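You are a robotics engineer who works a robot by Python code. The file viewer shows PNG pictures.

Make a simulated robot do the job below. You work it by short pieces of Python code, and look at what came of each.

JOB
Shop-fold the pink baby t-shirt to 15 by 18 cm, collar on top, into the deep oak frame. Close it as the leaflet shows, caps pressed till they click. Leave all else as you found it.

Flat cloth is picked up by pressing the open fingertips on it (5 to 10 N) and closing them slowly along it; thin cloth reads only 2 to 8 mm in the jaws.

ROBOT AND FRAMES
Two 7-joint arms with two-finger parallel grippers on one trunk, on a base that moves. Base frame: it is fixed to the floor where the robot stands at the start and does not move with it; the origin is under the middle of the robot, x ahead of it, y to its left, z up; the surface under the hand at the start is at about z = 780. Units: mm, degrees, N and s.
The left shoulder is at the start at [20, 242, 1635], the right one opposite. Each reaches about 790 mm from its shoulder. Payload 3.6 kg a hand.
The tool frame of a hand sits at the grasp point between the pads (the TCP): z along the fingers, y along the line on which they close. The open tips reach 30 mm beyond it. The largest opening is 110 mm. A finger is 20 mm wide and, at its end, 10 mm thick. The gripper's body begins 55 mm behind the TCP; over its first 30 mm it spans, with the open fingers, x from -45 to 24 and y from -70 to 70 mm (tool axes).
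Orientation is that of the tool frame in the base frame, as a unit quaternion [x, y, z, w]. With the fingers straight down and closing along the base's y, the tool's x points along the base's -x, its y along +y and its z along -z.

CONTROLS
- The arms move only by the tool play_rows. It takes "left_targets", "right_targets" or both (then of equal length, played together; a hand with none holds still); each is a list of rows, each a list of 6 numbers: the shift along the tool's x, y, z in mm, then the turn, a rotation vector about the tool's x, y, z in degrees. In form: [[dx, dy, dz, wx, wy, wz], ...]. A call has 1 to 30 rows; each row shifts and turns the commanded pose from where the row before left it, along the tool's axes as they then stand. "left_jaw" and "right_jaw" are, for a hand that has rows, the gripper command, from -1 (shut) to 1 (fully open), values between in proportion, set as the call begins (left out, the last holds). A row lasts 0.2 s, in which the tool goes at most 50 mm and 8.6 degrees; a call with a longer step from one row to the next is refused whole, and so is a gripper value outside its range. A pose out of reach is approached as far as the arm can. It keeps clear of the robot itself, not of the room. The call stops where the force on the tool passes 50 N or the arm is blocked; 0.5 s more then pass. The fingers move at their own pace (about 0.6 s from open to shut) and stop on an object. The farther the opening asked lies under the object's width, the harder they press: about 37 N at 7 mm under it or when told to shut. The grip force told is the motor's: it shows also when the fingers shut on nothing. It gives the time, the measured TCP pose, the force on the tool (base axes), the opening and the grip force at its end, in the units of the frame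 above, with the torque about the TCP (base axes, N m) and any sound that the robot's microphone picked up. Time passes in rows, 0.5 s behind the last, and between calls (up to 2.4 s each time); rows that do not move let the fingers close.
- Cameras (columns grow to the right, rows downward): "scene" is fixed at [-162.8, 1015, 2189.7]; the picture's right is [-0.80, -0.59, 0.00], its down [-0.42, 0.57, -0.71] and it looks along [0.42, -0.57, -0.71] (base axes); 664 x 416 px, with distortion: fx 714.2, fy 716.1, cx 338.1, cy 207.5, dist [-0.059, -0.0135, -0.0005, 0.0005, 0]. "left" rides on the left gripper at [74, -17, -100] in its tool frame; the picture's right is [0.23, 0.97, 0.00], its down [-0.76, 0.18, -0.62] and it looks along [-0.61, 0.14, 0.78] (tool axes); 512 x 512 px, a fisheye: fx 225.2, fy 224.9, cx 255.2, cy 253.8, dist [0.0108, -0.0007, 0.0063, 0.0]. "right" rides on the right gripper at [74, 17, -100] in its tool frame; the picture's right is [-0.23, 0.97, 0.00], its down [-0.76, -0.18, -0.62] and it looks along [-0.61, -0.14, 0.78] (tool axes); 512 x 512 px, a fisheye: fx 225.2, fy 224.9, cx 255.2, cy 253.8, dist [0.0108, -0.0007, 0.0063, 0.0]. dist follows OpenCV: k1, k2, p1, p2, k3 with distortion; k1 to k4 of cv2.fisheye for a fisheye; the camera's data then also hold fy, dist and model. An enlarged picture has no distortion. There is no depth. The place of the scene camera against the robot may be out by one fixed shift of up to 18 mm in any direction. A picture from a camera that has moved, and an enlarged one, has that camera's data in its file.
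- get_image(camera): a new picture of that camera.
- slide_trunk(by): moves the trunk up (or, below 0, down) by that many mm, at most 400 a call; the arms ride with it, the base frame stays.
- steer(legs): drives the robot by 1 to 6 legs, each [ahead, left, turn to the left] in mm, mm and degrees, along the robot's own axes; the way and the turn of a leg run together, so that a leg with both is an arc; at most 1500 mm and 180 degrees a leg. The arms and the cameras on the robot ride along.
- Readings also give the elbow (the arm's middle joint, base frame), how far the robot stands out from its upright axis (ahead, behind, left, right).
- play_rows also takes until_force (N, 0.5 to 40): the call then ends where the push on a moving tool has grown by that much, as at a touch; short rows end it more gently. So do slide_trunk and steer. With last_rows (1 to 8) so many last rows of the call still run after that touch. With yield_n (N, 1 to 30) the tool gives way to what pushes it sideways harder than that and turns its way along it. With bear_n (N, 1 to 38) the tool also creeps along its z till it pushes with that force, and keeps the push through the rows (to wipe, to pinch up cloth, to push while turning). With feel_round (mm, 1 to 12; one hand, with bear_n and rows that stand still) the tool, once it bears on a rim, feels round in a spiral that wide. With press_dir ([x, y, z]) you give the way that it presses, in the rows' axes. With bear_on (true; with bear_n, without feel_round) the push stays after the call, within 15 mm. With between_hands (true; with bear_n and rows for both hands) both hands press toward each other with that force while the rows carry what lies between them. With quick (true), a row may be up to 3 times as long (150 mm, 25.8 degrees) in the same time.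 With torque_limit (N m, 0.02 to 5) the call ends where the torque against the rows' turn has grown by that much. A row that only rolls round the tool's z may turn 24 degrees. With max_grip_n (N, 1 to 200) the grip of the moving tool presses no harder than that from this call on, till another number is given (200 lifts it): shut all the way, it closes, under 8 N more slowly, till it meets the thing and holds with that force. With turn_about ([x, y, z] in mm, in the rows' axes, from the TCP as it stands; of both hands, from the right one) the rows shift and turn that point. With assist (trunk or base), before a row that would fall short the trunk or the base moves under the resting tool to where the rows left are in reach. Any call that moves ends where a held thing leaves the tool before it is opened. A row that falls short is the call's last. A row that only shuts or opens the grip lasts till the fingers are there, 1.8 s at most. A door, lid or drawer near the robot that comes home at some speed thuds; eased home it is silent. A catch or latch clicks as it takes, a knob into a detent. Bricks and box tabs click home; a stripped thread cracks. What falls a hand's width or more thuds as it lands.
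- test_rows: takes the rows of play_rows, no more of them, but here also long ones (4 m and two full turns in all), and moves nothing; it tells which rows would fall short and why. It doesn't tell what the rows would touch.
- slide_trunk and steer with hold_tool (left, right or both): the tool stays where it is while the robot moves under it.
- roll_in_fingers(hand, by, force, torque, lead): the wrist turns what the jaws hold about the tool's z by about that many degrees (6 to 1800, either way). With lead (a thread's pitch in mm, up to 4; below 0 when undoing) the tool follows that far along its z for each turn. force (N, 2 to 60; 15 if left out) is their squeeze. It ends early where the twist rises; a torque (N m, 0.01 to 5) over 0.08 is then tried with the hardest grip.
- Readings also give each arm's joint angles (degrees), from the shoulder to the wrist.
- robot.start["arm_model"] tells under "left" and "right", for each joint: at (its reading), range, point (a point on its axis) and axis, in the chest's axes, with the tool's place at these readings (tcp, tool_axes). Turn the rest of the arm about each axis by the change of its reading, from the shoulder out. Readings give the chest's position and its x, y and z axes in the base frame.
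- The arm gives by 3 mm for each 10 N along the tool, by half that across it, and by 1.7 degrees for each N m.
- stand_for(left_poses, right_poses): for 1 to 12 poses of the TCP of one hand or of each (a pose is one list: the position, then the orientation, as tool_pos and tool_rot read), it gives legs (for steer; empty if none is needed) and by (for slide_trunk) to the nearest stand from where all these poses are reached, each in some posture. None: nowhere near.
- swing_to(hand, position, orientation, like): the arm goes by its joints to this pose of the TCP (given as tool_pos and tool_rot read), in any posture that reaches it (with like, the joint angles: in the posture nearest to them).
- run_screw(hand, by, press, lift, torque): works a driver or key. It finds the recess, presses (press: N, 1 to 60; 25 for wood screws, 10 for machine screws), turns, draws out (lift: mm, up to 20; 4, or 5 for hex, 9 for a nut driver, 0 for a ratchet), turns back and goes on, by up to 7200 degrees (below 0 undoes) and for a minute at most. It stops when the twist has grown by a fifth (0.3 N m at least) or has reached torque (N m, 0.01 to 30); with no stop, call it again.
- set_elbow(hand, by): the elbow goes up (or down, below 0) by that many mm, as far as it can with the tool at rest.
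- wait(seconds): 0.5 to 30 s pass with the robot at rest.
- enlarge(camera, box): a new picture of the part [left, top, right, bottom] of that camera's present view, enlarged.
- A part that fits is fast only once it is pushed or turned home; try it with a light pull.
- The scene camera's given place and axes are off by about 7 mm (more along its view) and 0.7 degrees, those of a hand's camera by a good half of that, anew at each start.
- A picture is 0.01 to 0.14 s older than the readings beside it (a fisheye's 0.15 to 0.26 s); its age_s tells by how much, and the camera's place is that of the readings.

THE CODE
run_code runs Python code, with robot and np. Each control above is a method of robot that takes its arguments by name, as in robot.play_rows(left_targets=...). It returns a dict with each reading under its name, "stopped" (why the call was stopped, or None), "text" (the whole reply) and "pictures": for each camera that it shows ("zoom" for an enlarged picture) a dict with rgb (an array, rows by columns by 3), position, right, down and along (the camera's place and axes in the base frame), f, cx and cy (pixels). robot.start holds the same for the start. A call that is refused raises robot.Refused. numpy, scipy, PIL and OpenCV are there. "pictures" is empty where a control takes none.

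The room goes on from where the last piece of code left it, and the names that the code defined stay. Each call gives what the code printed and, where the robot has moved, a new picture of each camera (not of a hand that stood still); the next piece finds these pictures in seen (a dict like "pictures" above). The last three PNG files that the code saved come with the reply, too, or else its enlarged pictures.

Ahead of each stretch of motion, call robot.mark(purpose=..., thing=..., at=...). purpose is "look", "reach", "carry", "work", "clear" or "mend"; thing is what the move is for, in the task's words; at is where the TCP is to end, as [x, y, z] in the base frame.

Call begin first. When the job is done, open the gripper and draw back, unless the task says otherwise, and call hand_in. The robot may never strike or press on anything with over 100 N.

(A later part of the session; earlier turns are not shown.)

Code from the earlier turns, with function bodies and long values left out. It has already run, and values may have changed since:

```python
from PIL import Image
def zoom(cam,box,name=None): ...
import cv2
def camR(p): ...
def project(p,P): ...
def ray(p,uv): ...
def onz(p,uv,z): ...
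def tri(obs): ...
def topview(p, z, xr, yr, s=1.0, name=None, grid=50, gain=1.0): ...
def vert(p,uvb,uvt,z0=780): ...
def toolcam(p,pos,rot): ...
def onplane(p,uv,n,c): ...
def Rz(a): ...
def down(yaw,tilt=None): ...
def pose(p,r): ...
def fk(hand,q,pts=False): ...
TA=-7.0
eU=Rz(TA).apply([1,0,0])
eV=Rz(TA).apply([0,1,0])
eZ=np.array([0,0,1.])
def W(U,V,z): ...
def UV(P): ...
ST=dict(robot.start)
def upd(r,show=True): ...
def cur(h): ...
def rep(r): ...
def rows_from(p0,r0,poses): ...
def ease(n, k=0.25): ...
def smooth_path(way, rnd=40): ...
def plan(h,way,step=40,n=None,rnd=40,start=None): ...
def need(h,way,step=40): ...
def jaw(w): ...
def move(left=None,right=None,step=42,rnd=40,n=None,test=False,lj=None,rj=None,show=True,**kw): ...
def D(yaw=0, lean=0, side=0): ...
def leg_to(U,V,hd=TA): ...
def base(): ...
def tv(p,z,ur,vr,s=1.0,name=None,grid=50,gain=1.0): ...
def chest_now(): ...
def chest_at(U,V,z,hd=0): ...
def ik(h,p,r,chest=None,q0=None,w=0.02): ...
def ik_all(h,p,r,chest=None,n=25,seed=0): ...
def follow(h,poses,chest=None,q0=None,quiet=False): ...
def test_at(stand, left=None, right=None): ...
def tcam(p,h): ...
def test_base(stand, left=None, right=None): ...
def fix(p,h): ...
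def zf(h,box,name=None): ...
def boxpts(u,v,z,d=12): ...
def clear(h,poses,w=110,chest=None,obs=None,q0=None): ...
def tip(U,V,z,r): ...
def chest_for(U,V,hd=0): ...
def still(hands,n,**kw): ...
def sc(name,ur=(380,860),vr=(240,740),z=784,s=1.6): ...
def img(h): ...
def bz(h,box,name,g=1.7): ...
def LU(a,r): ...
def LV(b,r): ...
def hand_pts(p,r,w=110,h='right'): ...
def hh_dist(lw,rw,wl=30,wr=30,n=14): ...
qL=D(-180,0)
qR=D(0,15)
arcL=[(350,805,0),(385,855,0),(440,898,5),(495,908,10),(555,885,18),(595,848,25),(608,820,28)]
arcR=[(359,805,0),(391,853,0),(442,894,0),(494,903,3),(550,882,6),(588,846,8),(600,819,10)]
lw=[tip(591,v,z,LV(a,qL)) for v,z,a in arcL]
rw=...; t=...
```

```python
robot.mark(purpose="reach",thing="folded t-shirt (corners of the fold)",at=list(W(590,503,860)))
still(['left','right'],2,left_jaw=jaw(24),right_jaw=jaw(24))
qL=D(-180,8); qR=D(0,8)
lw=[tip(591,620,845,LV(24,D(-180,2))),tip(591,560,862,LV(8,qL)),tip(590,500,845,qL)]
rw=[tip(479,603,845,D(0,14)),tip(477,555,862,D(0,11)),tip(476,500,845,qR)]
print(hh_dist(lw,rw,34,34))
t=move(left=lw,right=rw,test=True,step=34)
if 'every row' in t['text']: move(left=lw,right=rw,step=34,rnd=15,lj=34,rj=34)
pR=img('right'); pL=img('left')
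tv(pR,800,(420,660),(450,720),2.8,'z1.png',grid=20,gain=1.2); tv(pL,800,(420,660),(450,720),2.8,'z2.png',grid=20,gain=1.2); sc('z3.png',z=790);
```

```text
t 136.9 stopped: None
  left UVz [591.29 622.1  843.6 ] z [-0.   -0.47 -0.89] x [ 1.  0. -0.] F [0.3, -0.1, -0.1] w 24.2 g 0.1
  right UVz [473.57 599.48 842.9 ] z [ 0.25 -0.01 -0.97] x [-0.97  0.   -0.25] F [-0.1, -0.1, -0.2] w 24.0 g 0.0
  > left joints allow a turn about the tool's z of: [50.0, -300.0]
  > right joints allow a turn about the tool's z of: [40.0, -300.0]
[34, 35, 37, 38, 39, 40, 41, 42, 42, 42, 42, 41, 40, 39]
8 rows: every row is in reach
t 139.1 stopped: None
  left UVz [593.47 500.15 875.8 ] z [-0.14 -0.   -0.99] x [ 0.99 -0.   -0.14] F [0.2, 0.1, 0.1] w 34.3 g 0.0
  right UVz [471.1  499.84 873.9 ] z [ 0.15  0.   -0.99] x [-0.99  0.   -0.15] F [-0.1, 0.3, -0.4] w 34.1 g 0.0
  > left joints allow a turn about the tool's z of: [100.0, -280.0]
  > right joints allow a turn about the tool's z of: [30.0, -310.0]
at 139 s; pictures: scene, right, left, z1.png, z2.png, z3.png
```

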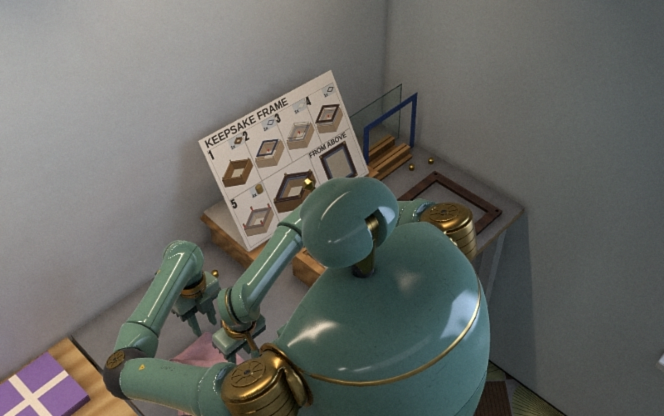

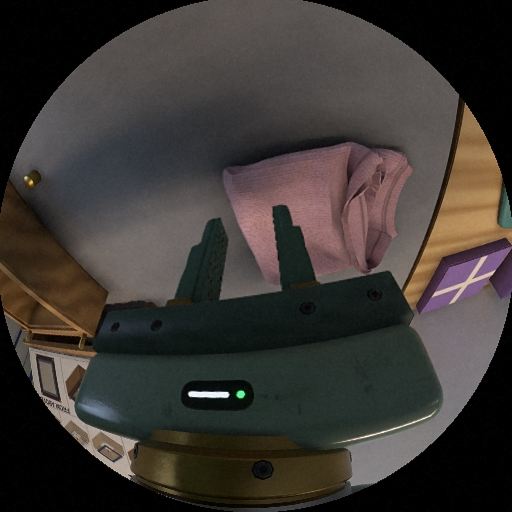

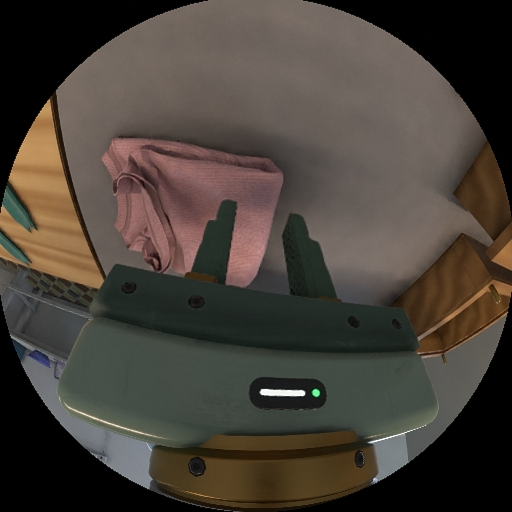

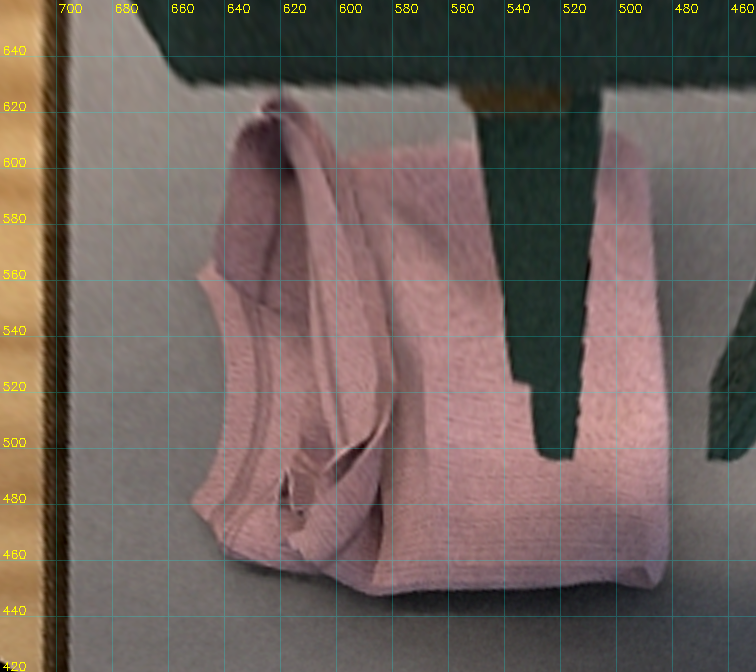

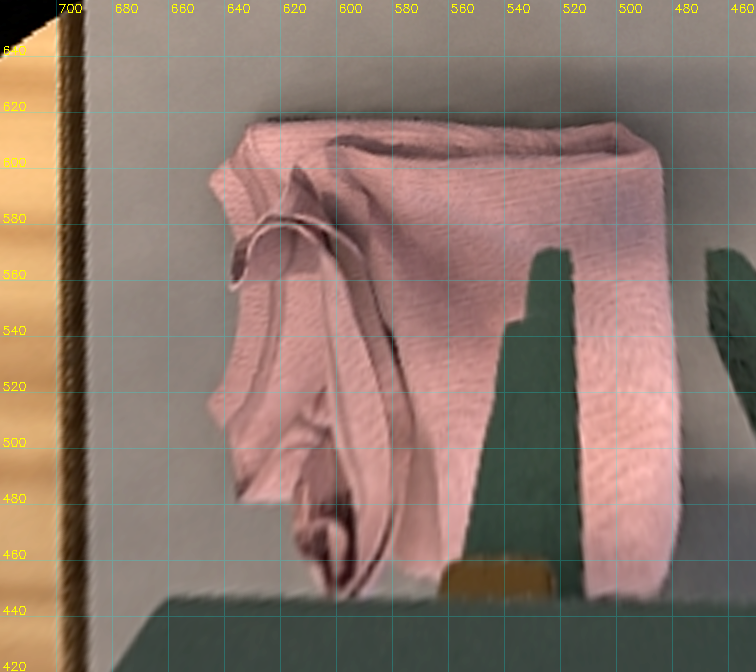

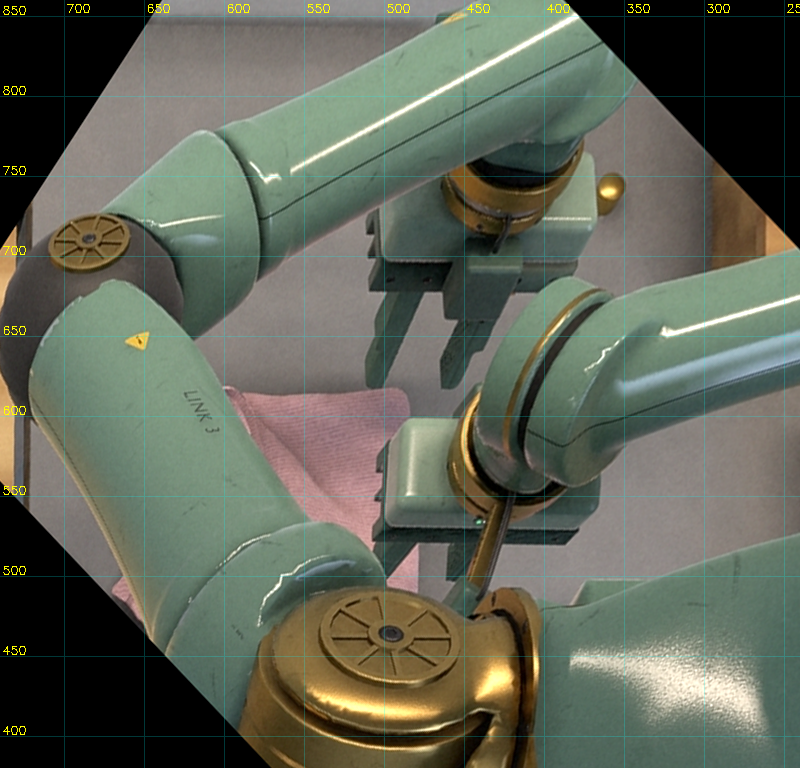

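```python
def pair(cU,cV,z,a,half=59,lean=8,lu=0):
    # a=0: hands along U (left far); a=90: hands along V (left at +V)
    d=np.array([np.cos(np.radians(a)),np.sin(np.radians(a))])*half
    return tip(cU+d[0],cV+d[1],z,LU(lu,D(-180+a,lean))),tip(cU-d[0],cV-d[1],z,LU(lu,D(a,lean)))
def pairs(L): 
    P=[pair(*l) for l in L]; return [p[0] for p in P],[p[1] for p in P]
seq1=[(533,498,787,0),(533,510,900,0),(533,500,1000,15),(545,450,1060,55),(553,415,1075,90)]
seq2=[(553,415,965,90),(480,415,885,90),(392,415,802,90)]
x,y,h=ST['robot x, y, heading']; b=UV([x,y,0])
print(test_base((b[0],b[1],h-TA),*pairs(seq1+seq2)))
l_,r_=pairs(seq1+seq2)
clear('right',r_,5); follow('left',l_);
```

```text
every row is in reach
[470. 498. 817.] e0 [  73.   -3. -103.   94.   87.  -99.  133.] elb [ 473.  216. 1062.] leaflet h224 a178 stand h198 a166 Vmin 117 bodyz 868
[470. 510. 930.] e0 [  88.   -5.  -97.  101.  106. -107.  141.] elb [ 498.  227. 1145.] leaflet h253 a197 stand h232 a235 Vmin 117 bodyz 981
[ 472.  484. 1030.] e0 [  99.    1.  -88.  109.  121. -113.  129.] elb [ 507.  194. 1207.] leaflet h263 a213 stand h251 a294 Vmin 117 bodyz 1081
[ 509.  398. 1090.] e0 [  94.   18.  -71.  115.  134. -127.   86.] elb [ 499.  101. 1189.] leaflet h211 a207 stand h226 a280 Vmin 46 bodyz 1141
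[ 553.  352. 1105.] e0 [  87.   22.  -60.  108.  145. -142.   48.] elb [ 490.   77. 1159.] leaflet h162 a190 stand h207 a257 Vmin 22 bodyz 1156
[553. 352. 995.] e0 [  67.   21.  -56.  110.  125. -142.   41.] elb [ 459.   82. 1058.] leaflet h117 a145 stand h113 a190 Vmin 27 bodyz 1046
[480. 352. 915.] e0 [  50.   24.  -59.  123.  110. -140.   43.] elb [403.  71. 989.] leaflet h150 a179 stand h129 a163 Vmin 16 bodyz 966
[392. 352. 832.] e0 [  31.   26.  -66.  130.   84. -131.   36.] elb [320.  58. 936.] leaflet h216 a231 stand h186 a202 Vmin 3 bodyz 883
[596.18 498.   816.71] err 0.0 [  65.   19.  -78.   80.  102. -109.  -86.] elb [ 454.  731. 1041.]
[596.18 510.   929.71] err 0.0 [  80.   25.  -80.   92.  121. -118.  -74.] elb [ 477.  760. 1113.]
[ 594.02  516.35 1029.71] err 0.0 [  95.   28.  -83.   96.  137. -119.  -56.] elb [ 483.  777. 1190.]
[ 581.24  501.75 1089.71] err 0.0 [ 108.   30.  -89.  100.  141. -109.  -19.] elb [ 475.  785. 1250.]
[ 553.    478.18 1104.71] err 0.0 [117.  29. -95. 108. 138. -97.  18.] elb [ 466.  781. 1290.]
[553.   478.18 994.71] err 0.0 [103.  29. -99. 111. 119. -88.  17.] elb [ 480.  782. 1221.]
[480.   478.18 914.71] err 0.0 [  93.   30. -104.  123.  100.  -83.   29.] elb [ 477.  787. 1168.]
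[392.   478.18 831.71] err 0.0 [  78.   28. -112.  130.   78.  -85.   45.] elb [ 462.  777. 1090.]
at 139 s; pictures: scene
```

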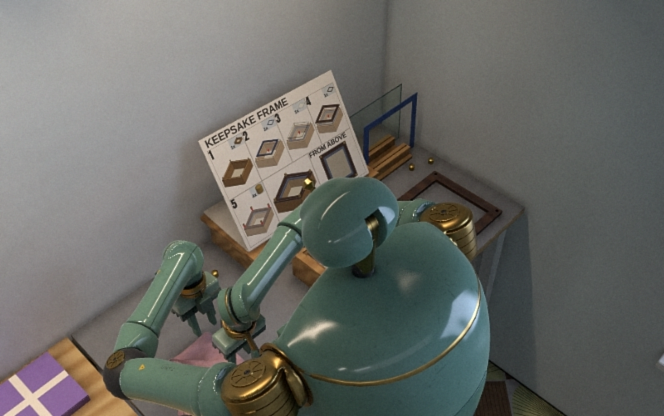

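```python
l_,r_=pair(533,498,800,0)
move(left=[l_],right=[r_],step=20,show=False)
still(['left','right'],7,bear_n=8)
bz('left',[170,130,360,300],'z1.png',1.3); bz('right',[150,130,340,300],'z2.png',1.3);
```

```text
t 142.1 stopped: None
  left UVz [594.89 497.61 817.6 ] z [-0.14  0.   -0.99] x [ 0.99 -0.   -0.14] F [0.6, -0.6, 6.8] w 34.3 g 0.0
  right UVz [471.86 497.72 819.1 ] z [ 0.14  0.01 -0.99] x [-0.99 -0.   -0.14] F [-1.2, 0.7, 5.8] w 34.1 g 0.1
  > left joints allow a turn about the tool's z of: [90.0, -260.0]
  > right joints allow a turn about the tool's z of: [40.0, -300.0]
at 142 s; pictures: scene, right, left, z1.png, z2.png
```

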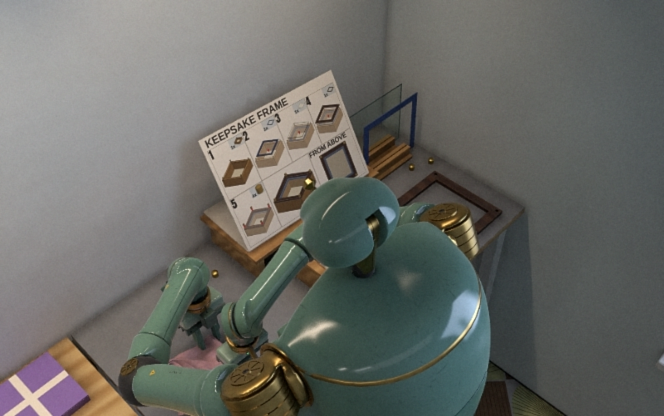

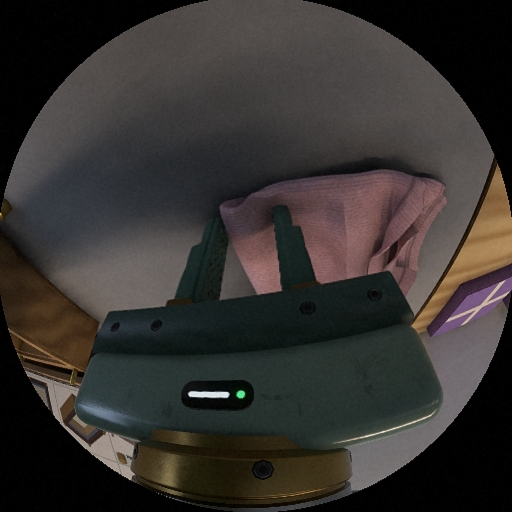

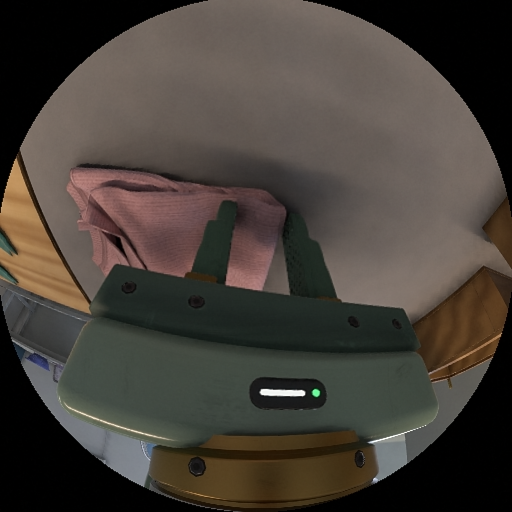

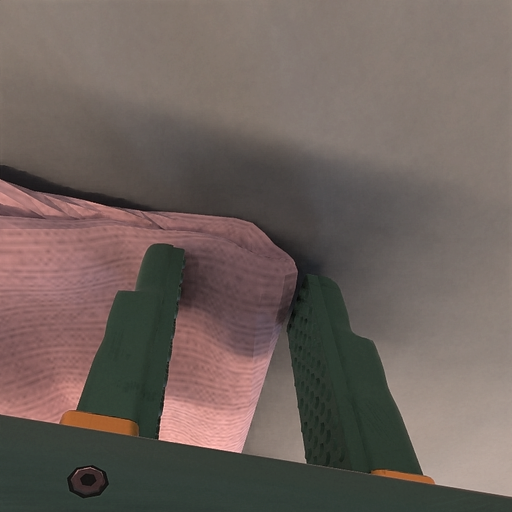

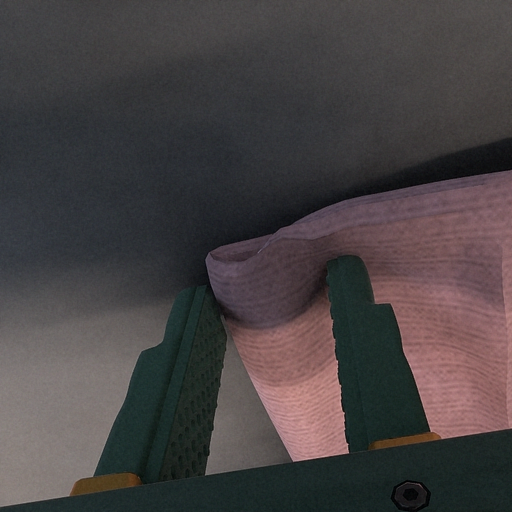

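```python
still(['left','right'],6,bear_n=8,left_jaw=-1,right_jaw=-1,max_grip_n=25)
bz('left',[170,130,360,300],'z1.png',1.3); bz('right',[150,130,340,300],'z2.png',1.3);
```

```text
t 144.6 stopped: None
  left UVz [594.06 497.81 817.4 ] z [-0.14  0.01 -0.99] x [ 0.99 -0.   -0.14] F [0.4, -0.4, 7.9] w 6.2 g 24.1
  right UVz [471.34 498.66 818.9 ] z [ 0.14  0.   -0.99] x [-0.99 -0.   -0.14] F [0.3, 0.8, 8.0] w 7.0 g 21.7
  > left joints allow a turn about the tool's z of: [80.0, -260.0]
  > right joints allow a turn about the tool's z of: [40.0, -300.0]
at 145 s; pictures: scene, right, left, z1.png, z2.png
```

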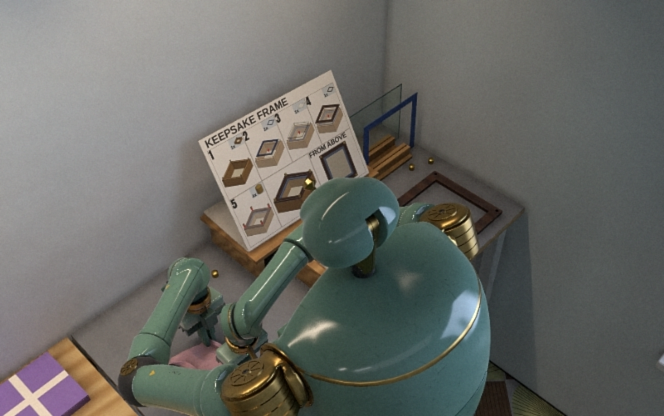

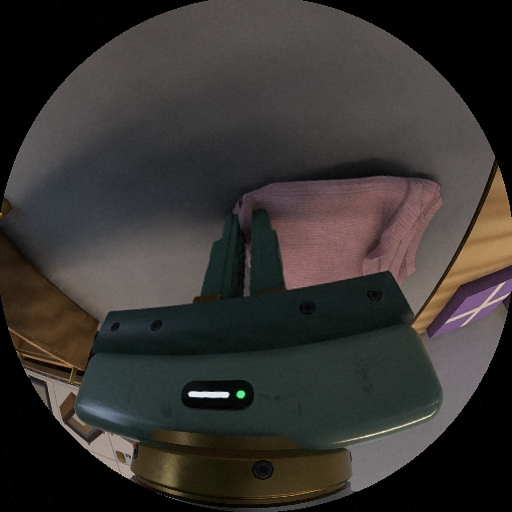

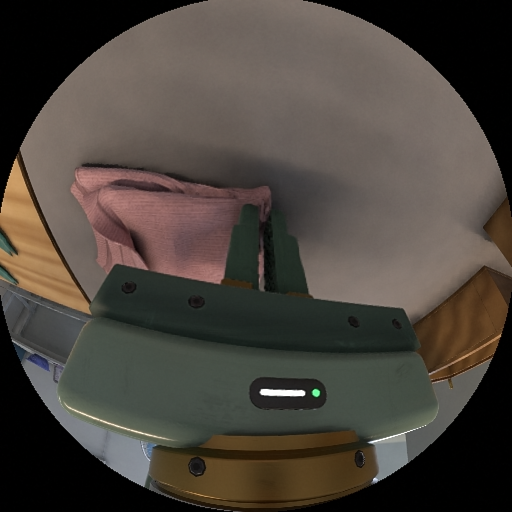

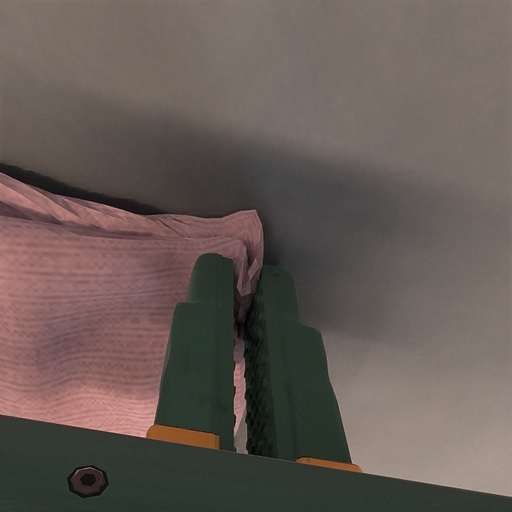

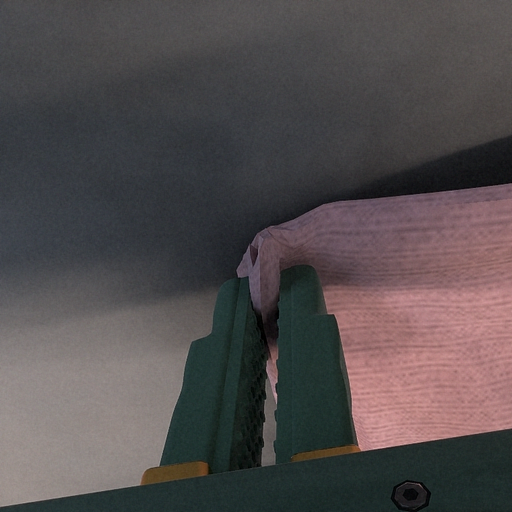

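```python
robot.mark(purpose="carry",thing="folded t-shirt into the oak frame",at=list(W(553,99,1100)))
seq1=[(533,512,850,0,57.5),(533,520,930,0,57.5),(533,505,1000,8,57.5),(545,455,1060,52,57.5),(553,415,1080,90,57.5)]
lw,rw=pairs(seq1)
t=move(left=lw,right=rw,test=True,step=32)
if 'every row' in t['text']: move(left=lw,right=rw,step=32,rnd=20)
bz('scene',[150,190,320,400],'z1.png',1.3);
```

```text
27 rows: every row is in reach
t 150.4 stopped: None
  left UVz [ 553.92  477.67 1106.3 ] z [ 0.   -0.15 -0.99] x [-0.    0.99 -0.15] F [0.4, -1.0, -0.2] w 5.8 g 20.9
  right UVz [ 554.23  352.87 1106.  ] z [-0.    0.14 -0.99] x [-0.01 -0.99 -0.14] F [-0.2, 1.3, -0.5] w 6.5 g 20.0
  > left joints allow a turn about the tool's z of: [230.0, -190.0]
  > right joints allow a turn about the tool's z of: [190.0, -230.0]
at 151 s; pictures: scene, right, left, z1.png
```

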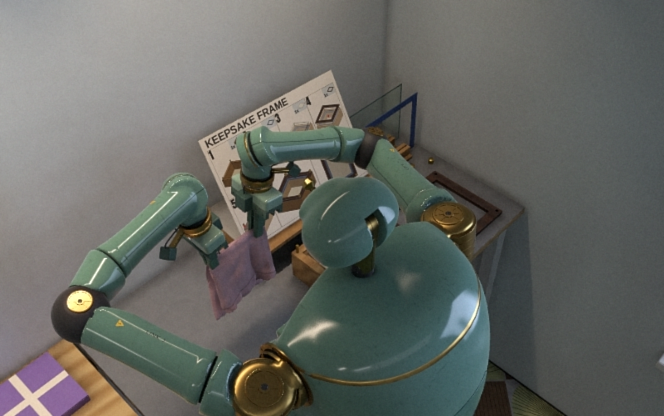

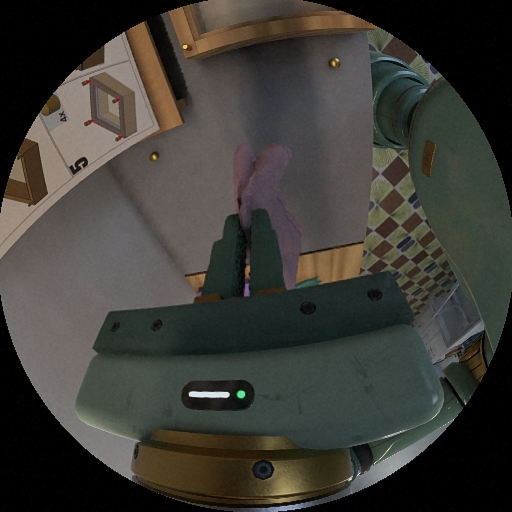

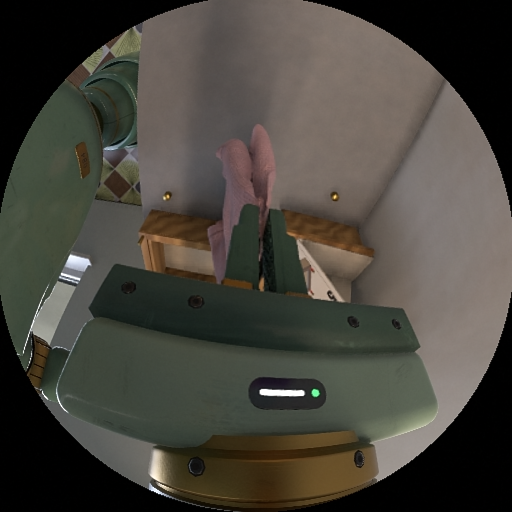

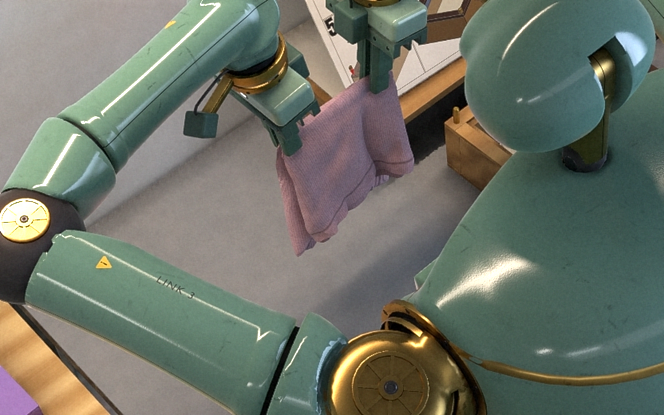

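```python
p=bz('scene',[195,220,290,330],'z1.png',1.5)
def planeview(p,U0,vr,zr,s,name,gain=1.4,grid=20):
    zs=np.arange(zr[1],zr[0],-1/s); vs=np.arange(vr[1],vr[0],-1/s); A,B=np.meshgrid(zs,vs,indexing='ij')
    P=U0*eU+B.reshape(-1,1)*eV+A.reshape(-1,1)*eZ; uv=project(p,P).astype(np.float32)
    im=cv2.remap(p['rgb'],uv[:,0].reshape(A.shape),uv[:,1].reshape(A.shape),cv2.INTER_CUBIC); im=np.clip(im*gain,0,255).astype(np.uint8); ov=im.copy()
    for z in np.arange(np.ceil(zr[0]/grid)*grid,zr[1],grid):
        r_=int((zr[1]-z)*s); cv2.line(ov,(0,r_),(im.shape[1],r_),(0,255,255),1); [cv2.putText(I,str(int(z)),(2,r_-2),0,0.4,(255,255,0),1) for I in(im,ov)]
    for v in np.arange(np.ceil(vr[0]/grid)*grid,vr[1],grid):
        c_=int((vr[1]-v)*s); cv2.line(ov,(c_,0),(c_,im.shape[0]),(0,255,255),1); [cv2.putText(I,str(int(v)),(c_+2,12),0,0.4,(255,255,0),1) for I in(im,ov)]
    Image.fromarray(cv2.addWeighted(im,0.78,ov,0.22,0)).save(name)
planeview(p,556,(300,540),(860,1120),2.6,'z2.png')
bz('left',[190,110,310,240],'z3.png',1.6);
```

```text
at 152 s; pictures: z1.png, z2.png, z3.png
```

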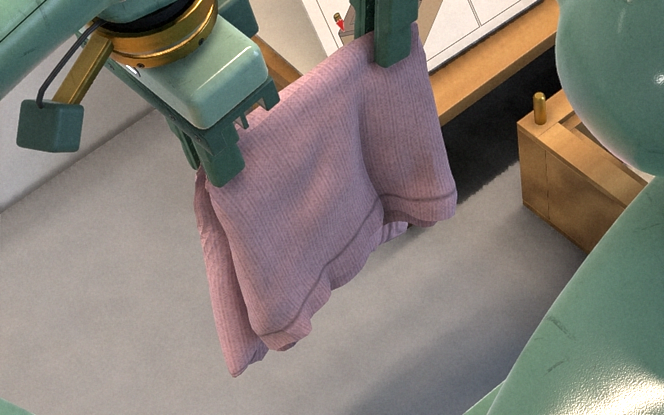

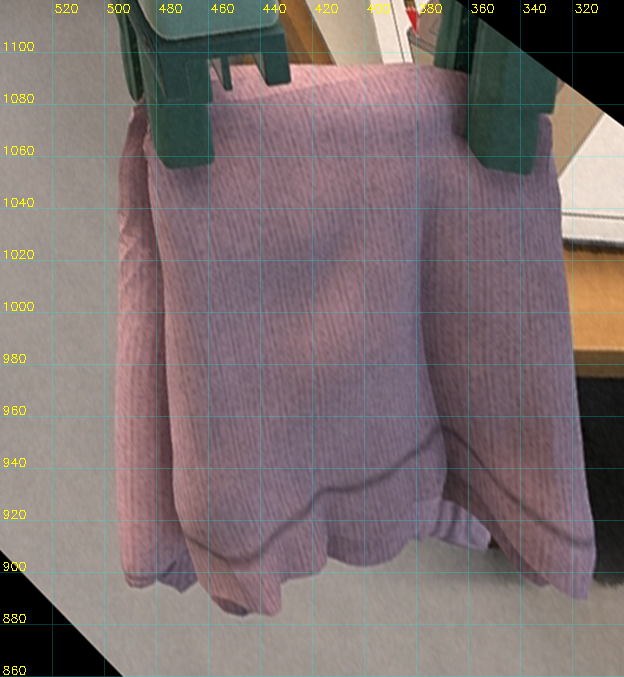

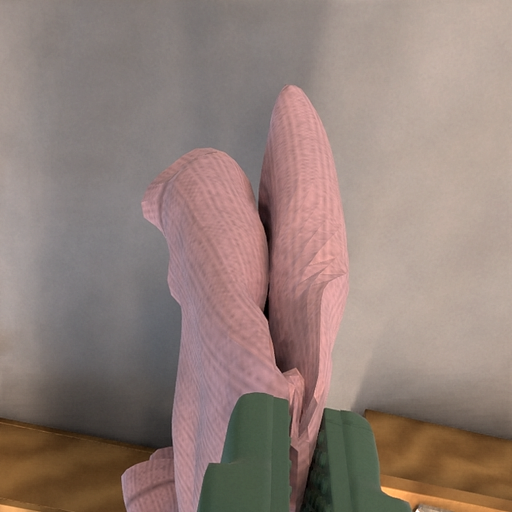

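```python
r=upd(robot.steer(legs=[leg_to(123,100)])); base()
pR=img('right'); pL=img('left')
tv(pR,860,(310,630),(-60,260),2.4,'z1.png',grid=20,gain=1.4); tv(pL,860,(310,630),(-60,260),2.4,'z2.png',grid=20,gain=1.4);
```

```text
t 154.3 stopped: None
  left UVz [ 554.66  157.37 1106.4 ] z [ 0.   -0.15 -0.99] x [-0.    0.99 -0.15] F [0.0, -1.2, -0.1] w 5.8 g 20.5
  right UVz [ 554.15   32.68 1106.7 ] z [-0.    0.14 -0.99] x [-0.01 -0.99 -0.14] F [0.1, 1.5, -0.4] w 6.5 g 19.2
base UV [129.08  94.23] head -0.09999999999999964 chest [ 175.11   93.54 1201.6 ] [0.9835, -0.1204, -0.135] out [490.0, 330.0, 430.0, 420.0] trunk [-315.0, 448.0] elbows [ 468.15  461.49 1285.  ] [ 490.14 -250.13 1179.  ]
at 155 s; pictures: scene, right, left, z1.png, z2.png
```

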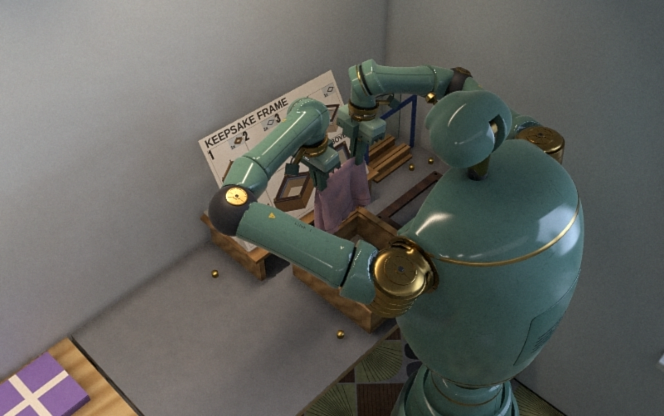

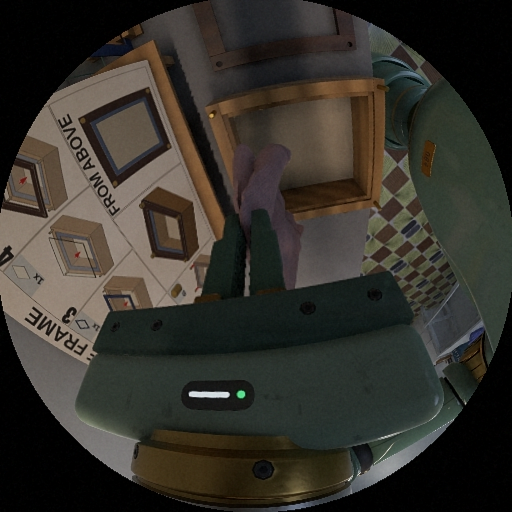

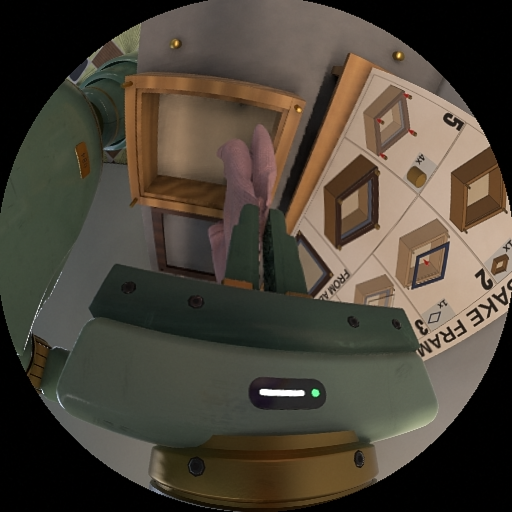

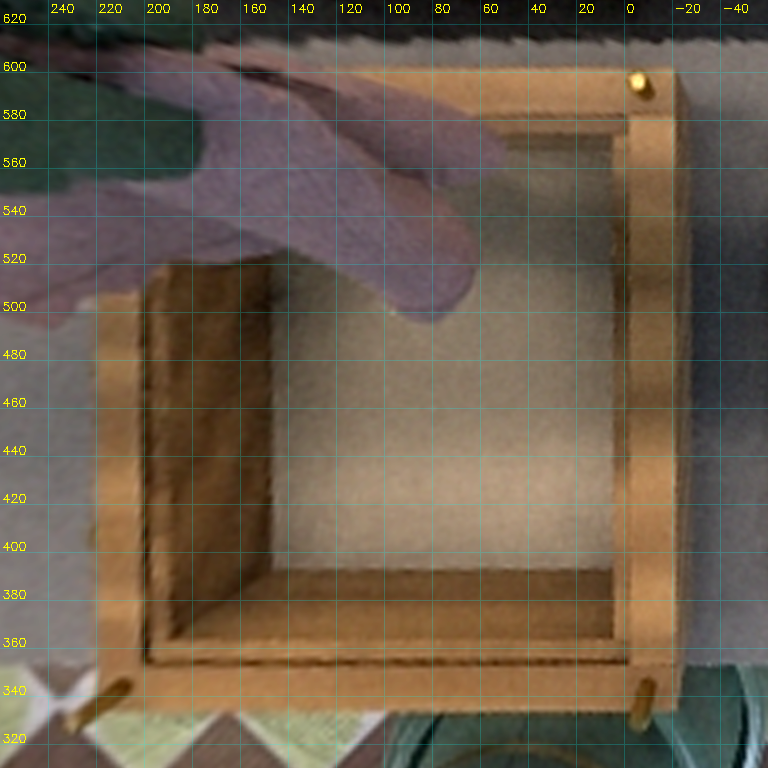

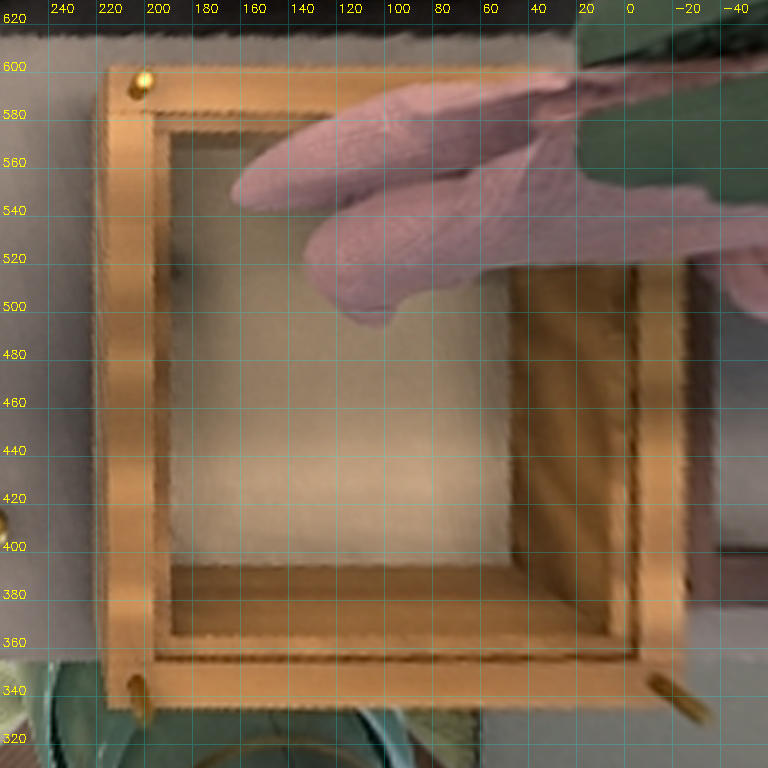

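```python
robot.mark(purpose="carry",thing="folded t-shirt into the oak frame",at=list(W(392,95,835)))
lw,rw=pairs([(550,95,1030,90,59,8,4),(551,95,985,90,59.5,8,8),(541,95,955,90,59.5,8,10)])
t=move(left=lw,right=rw,test=True,step=22)
if 'every row' in t['text']: move(left=lw,right=rw,step=22,rnd=10)
bz('left',[150,70,350,270],'z1.png',1.6); bz('right',[160,70,360,270],'z2.png',1.8); bz('scene',[285,180,420,310],'z3.png',1.5);
```

```text
8 rows: every row is in reach
t 156.8 stopped: None
  left UVz [535.52 158.95 984.  ] z [ 0.17 -0.14 -0.98] x [ 0.03  0.99 -0.14] F [0.0, -2.0, -0.3] w 5.8 g 20.7
  right UVz [535.63  32.52 984.3 ] z [ 0.17  0.14 -0.98] x [ 0.02 -0.99 -0.14] F [0.3, 2.2, -0.6] w 6.5 g 19.8
  > left joints allow a turn about the tool's z of: [210.0, -150.0]
  > right joints allow a turn about the tool's z of: [140.0, -220.0]
at 158 s; pictures: scene, right, left, z1.png, z2.png, z3.png
```

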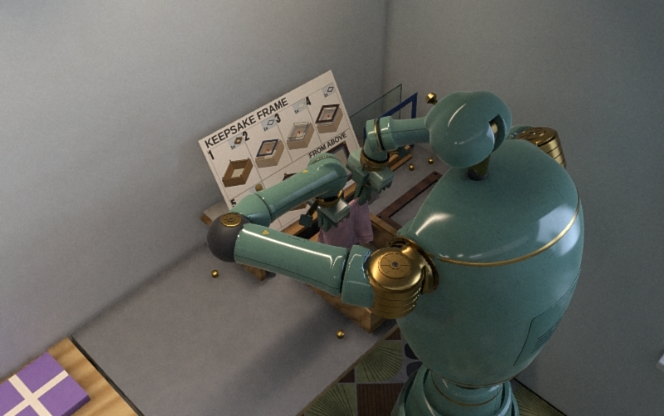

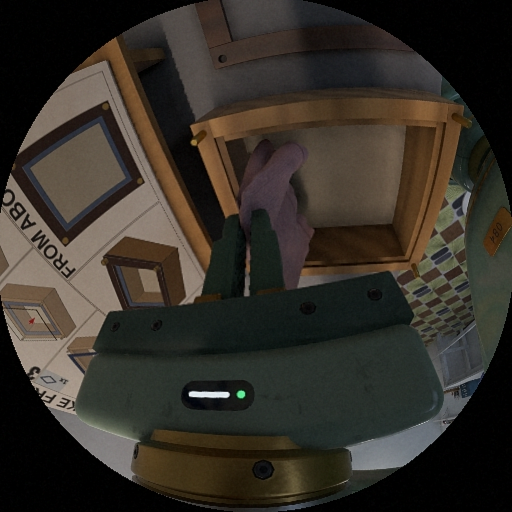

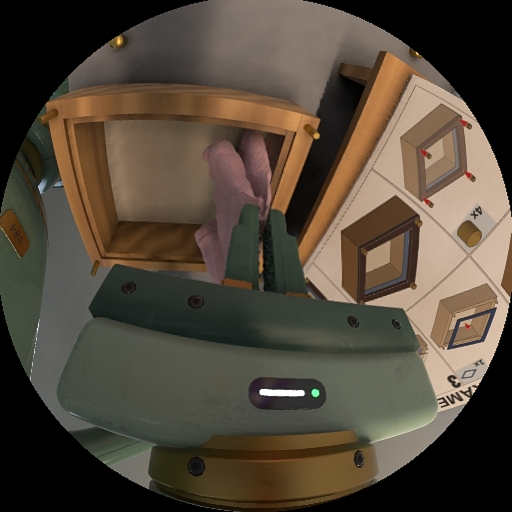

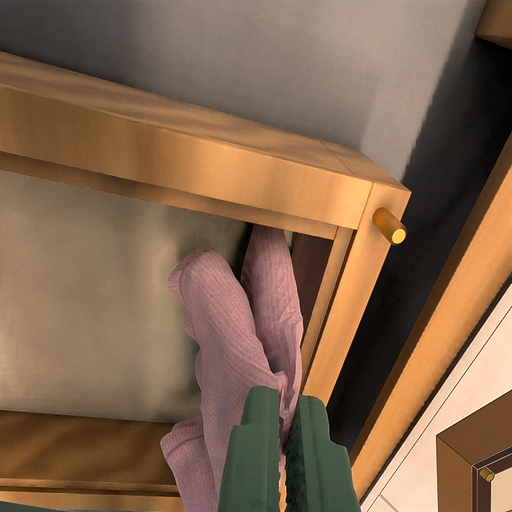

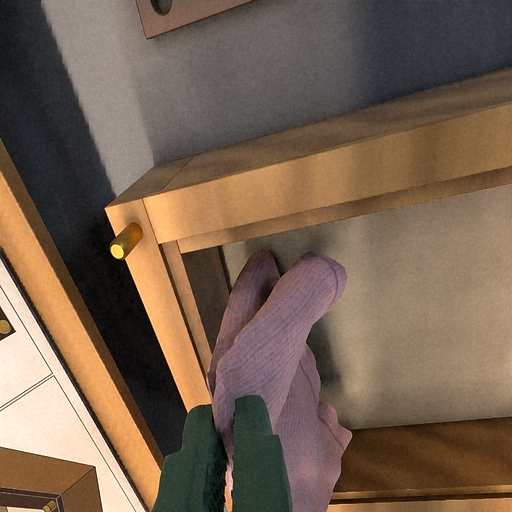

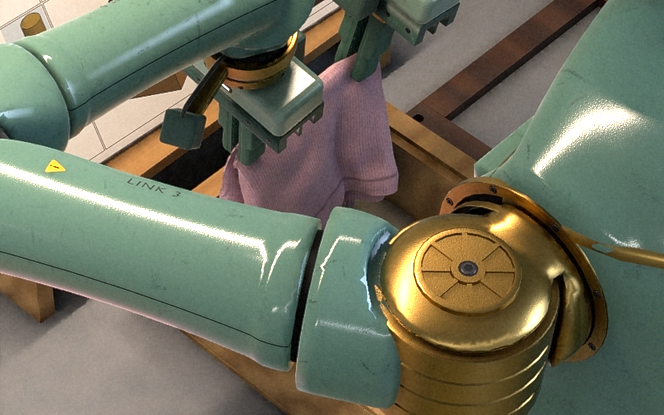

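```python
lw,rw=pairs([(520,95,935,90,58.5,8,12),(462,95,886,90,58.5,8,14)])
move(left=lw,right=rw,step=20,rnd=10)
pR=img('right'); pL=img('left')
tv(pR,795,(340,600),(-20,220),2.8,'z1.png',grid=20,gain=1.7); tv(pL,795,(340,600),(-20,220),2.8,'z2.png',grid=20,gain=1.6); bz('scene',[295,195,420,310],'z3.png',1.5);
```

```text
t 159.8 stopped: None
  left UVz [455.16 157.85 914.8 ] z [ 0.24 -0.13 -0.96] x [ 0.03  0.99 -0.13] F [-0.3, -1.8, -0.2] w 5.5 g 20.5
  right UVz [455.39  32.04 915.1 ] z [ 0.24  0.14 -0.96] x [ 0.03 -0.99 -0.13] F [0.3, 1.8, -0.3] w 6.5 g 19.4
  > left joints allow a turn about the tool's z of: [250.0, -120.0]
  > right joints allow a turn about the tool's z of: [120.0, -220.0]
at 160 s; pictures: scene, right, left, z1.png, z2.png, z3.png
```

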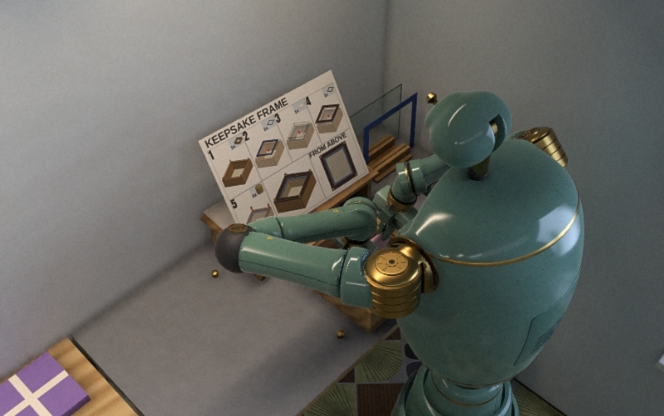

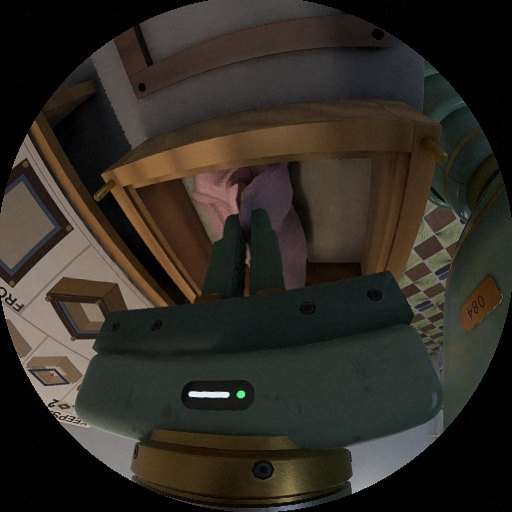

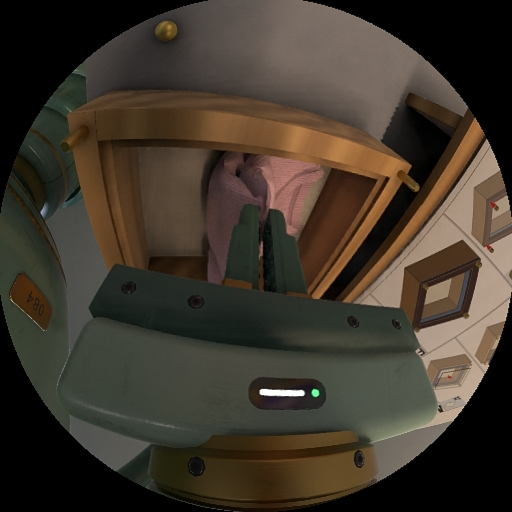

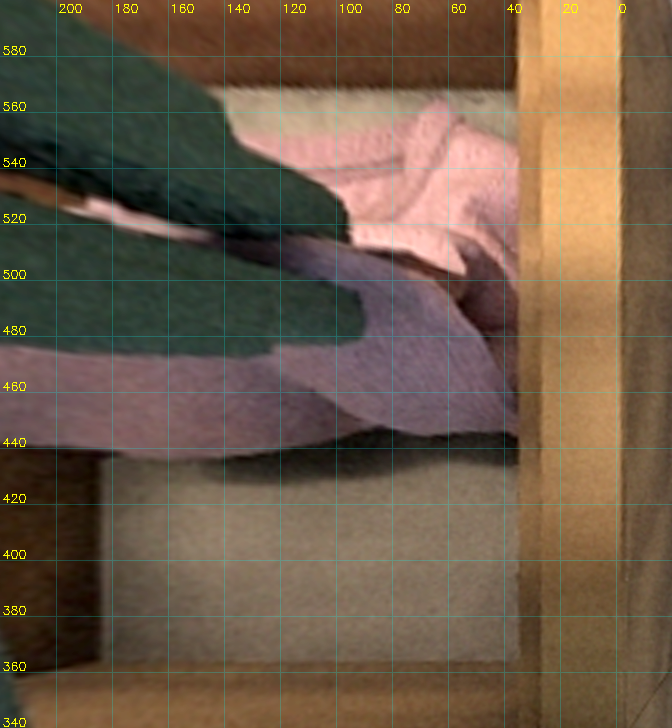

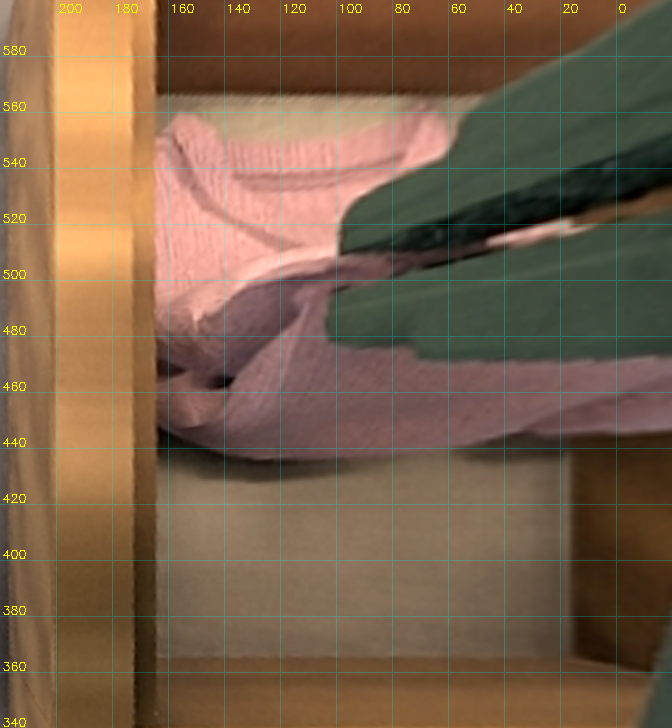

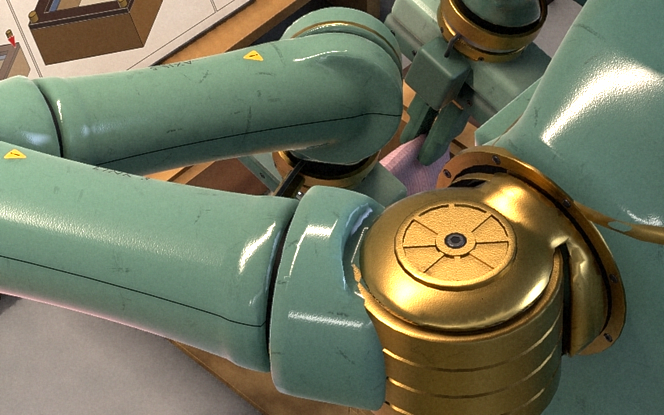

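```python
lw,rw=pairs([(422,97,842,90,58,8,13),(397,98,813,90,58,8,8)])
t=move(left=lw,right=rw,test=True,step=18)
if 'every row' in t['text']: move(left=lw,right=rw,step=18,rnd=8,until_force=6)
bz('left',[150,120,400,320],'z1.png',1.8); bz('right',[110,120,360,320],'z2.png',1.9);
```

```text
7 rows: every row is in reach
t 164.8 stopped: None
  left UVz [392.77 160.46 842.3 ] z [ 0.14 -0.14 -0.98] x [ 0.03  0.99 -0.14] F [0.4, -1.6, 0.3] w 5.8 g 20.5
  right UVz [393.76  35.05 841.2 ] z [ 0.15  0.15 -0.98] x [ 0.03 -0.99 -0.14] F [0.2, 1.6, 0.1] w 6.5 g 19.3
  > left joints allow a turn about the tool's z of: [250.0, -130.0]
  > right joints allow a turn about the tool's z of: [170.0, -250.0]
at 165 s; pictures: scene, right, left, z1.png, z2.png
```

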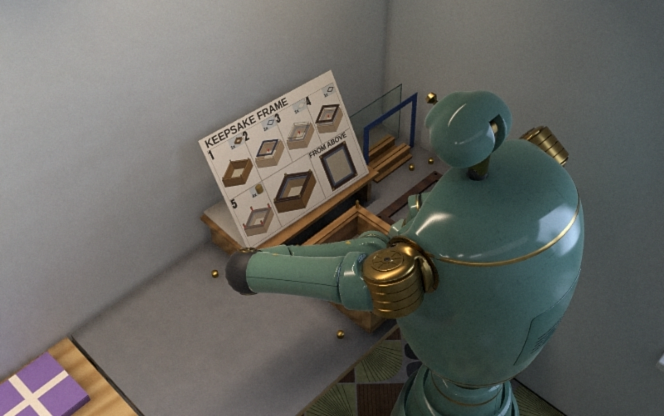

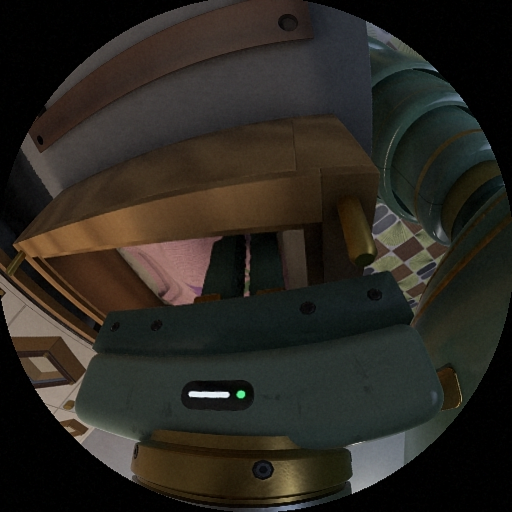

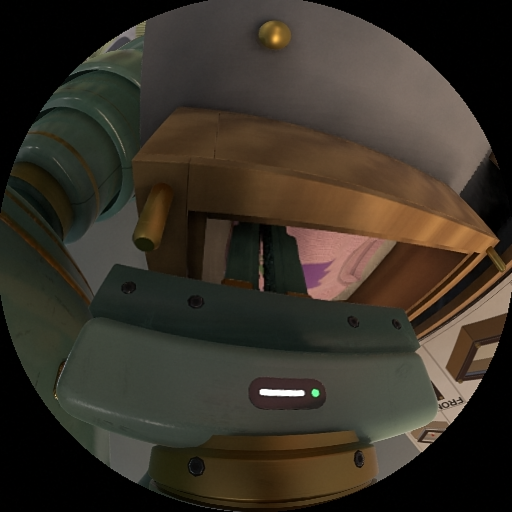

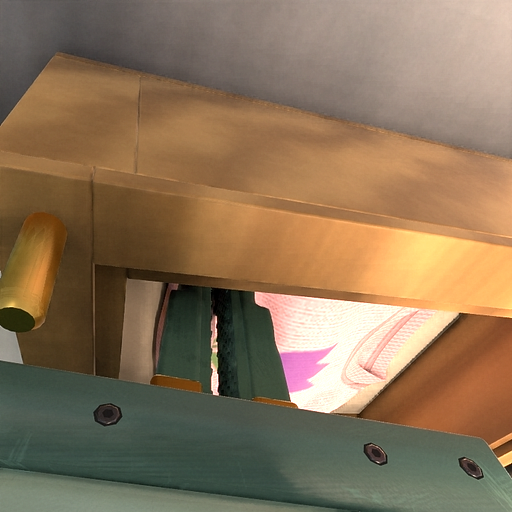

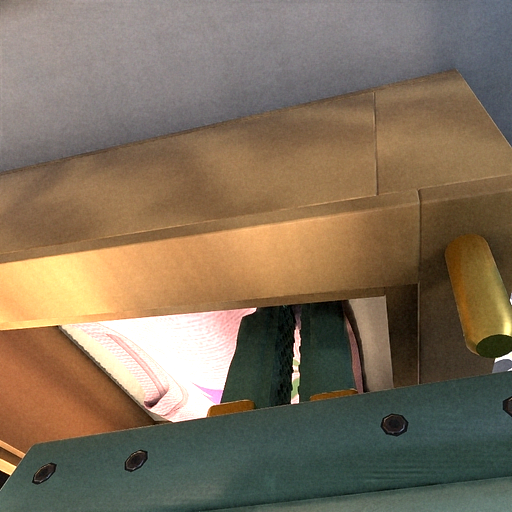

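```python
robot.mark(purpose="clear",thing="folded t-shirt in the oak frame",at=list(W(420,98,990)))
still(['left','right'],2,left_jaw=jaw(19),right_jaw=jaw(19))
lw,rw=pairs([(393,98,850,90,58,8,6),(398,98,900,90,60,8,3),(430,98,960,90,75,6,0)])
t=move(left=lw,right=rw,test=True,step=30)
if 'every row' in t['text']: move(left=lw,right=rw,step=30,rnd=12)
pR=img('right'); pL=img('left')
tv(pR,805,(340,600),(-20,220),2.8,'z1.png',grid=20,gain=1.6); tv(pL,805,(340,600),(-20,220),2.8,'z2.png',grid=20,gain=1.5); bz('scene',[295,195,420,310],'z3.png',1.5);
```

```text
t 170.3 stopped: None
  left UVz [393.17 160.51 841.9 ] z [ 0.14 -0.14 -0.98] x [ 0.03  0.99 -0.14] F [0.1, 0.1, 0.3] w 18.7 g 0.0
  right UVz [393.44  34.4  841.9 ] z [ 0.15  0.14 -0.98] x [ 0.02 -0.99 -0.14] F [0.0, 0.1, 0.0] w 19.4 g 0.1
  > left joints allow a turn about the tool's z of: [250.0, -130.0]
  > right joints allow a turn about the tool's z of: [170.0, -250.0]
7 rows: every row is in reach
t 172.4 stopped: None
  left UVz [430.07 175.92 990.6 ] z [-0.   -0.1  -0.99] x [-0.    0.99 -0.1 ] F [0.1, 0.7, 0.3] w 18.7 g 0.1
  right UVz [430.68  19.94 989.7 ] z [ 0.    0.1  -0.99] x [ 0.   -0.99 -0.1 ] F [-0.2, 0.0, -0.2] w 19.4 g 0.0
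  > left joints allow a turn about the tool's z of: [250.0, -140.0]
  > right joints allow a turn about the tool's z of: [130.0, -250.0]
at 172 s; pictures: scene, right, left, z1.png, z2.png, z3.png
```

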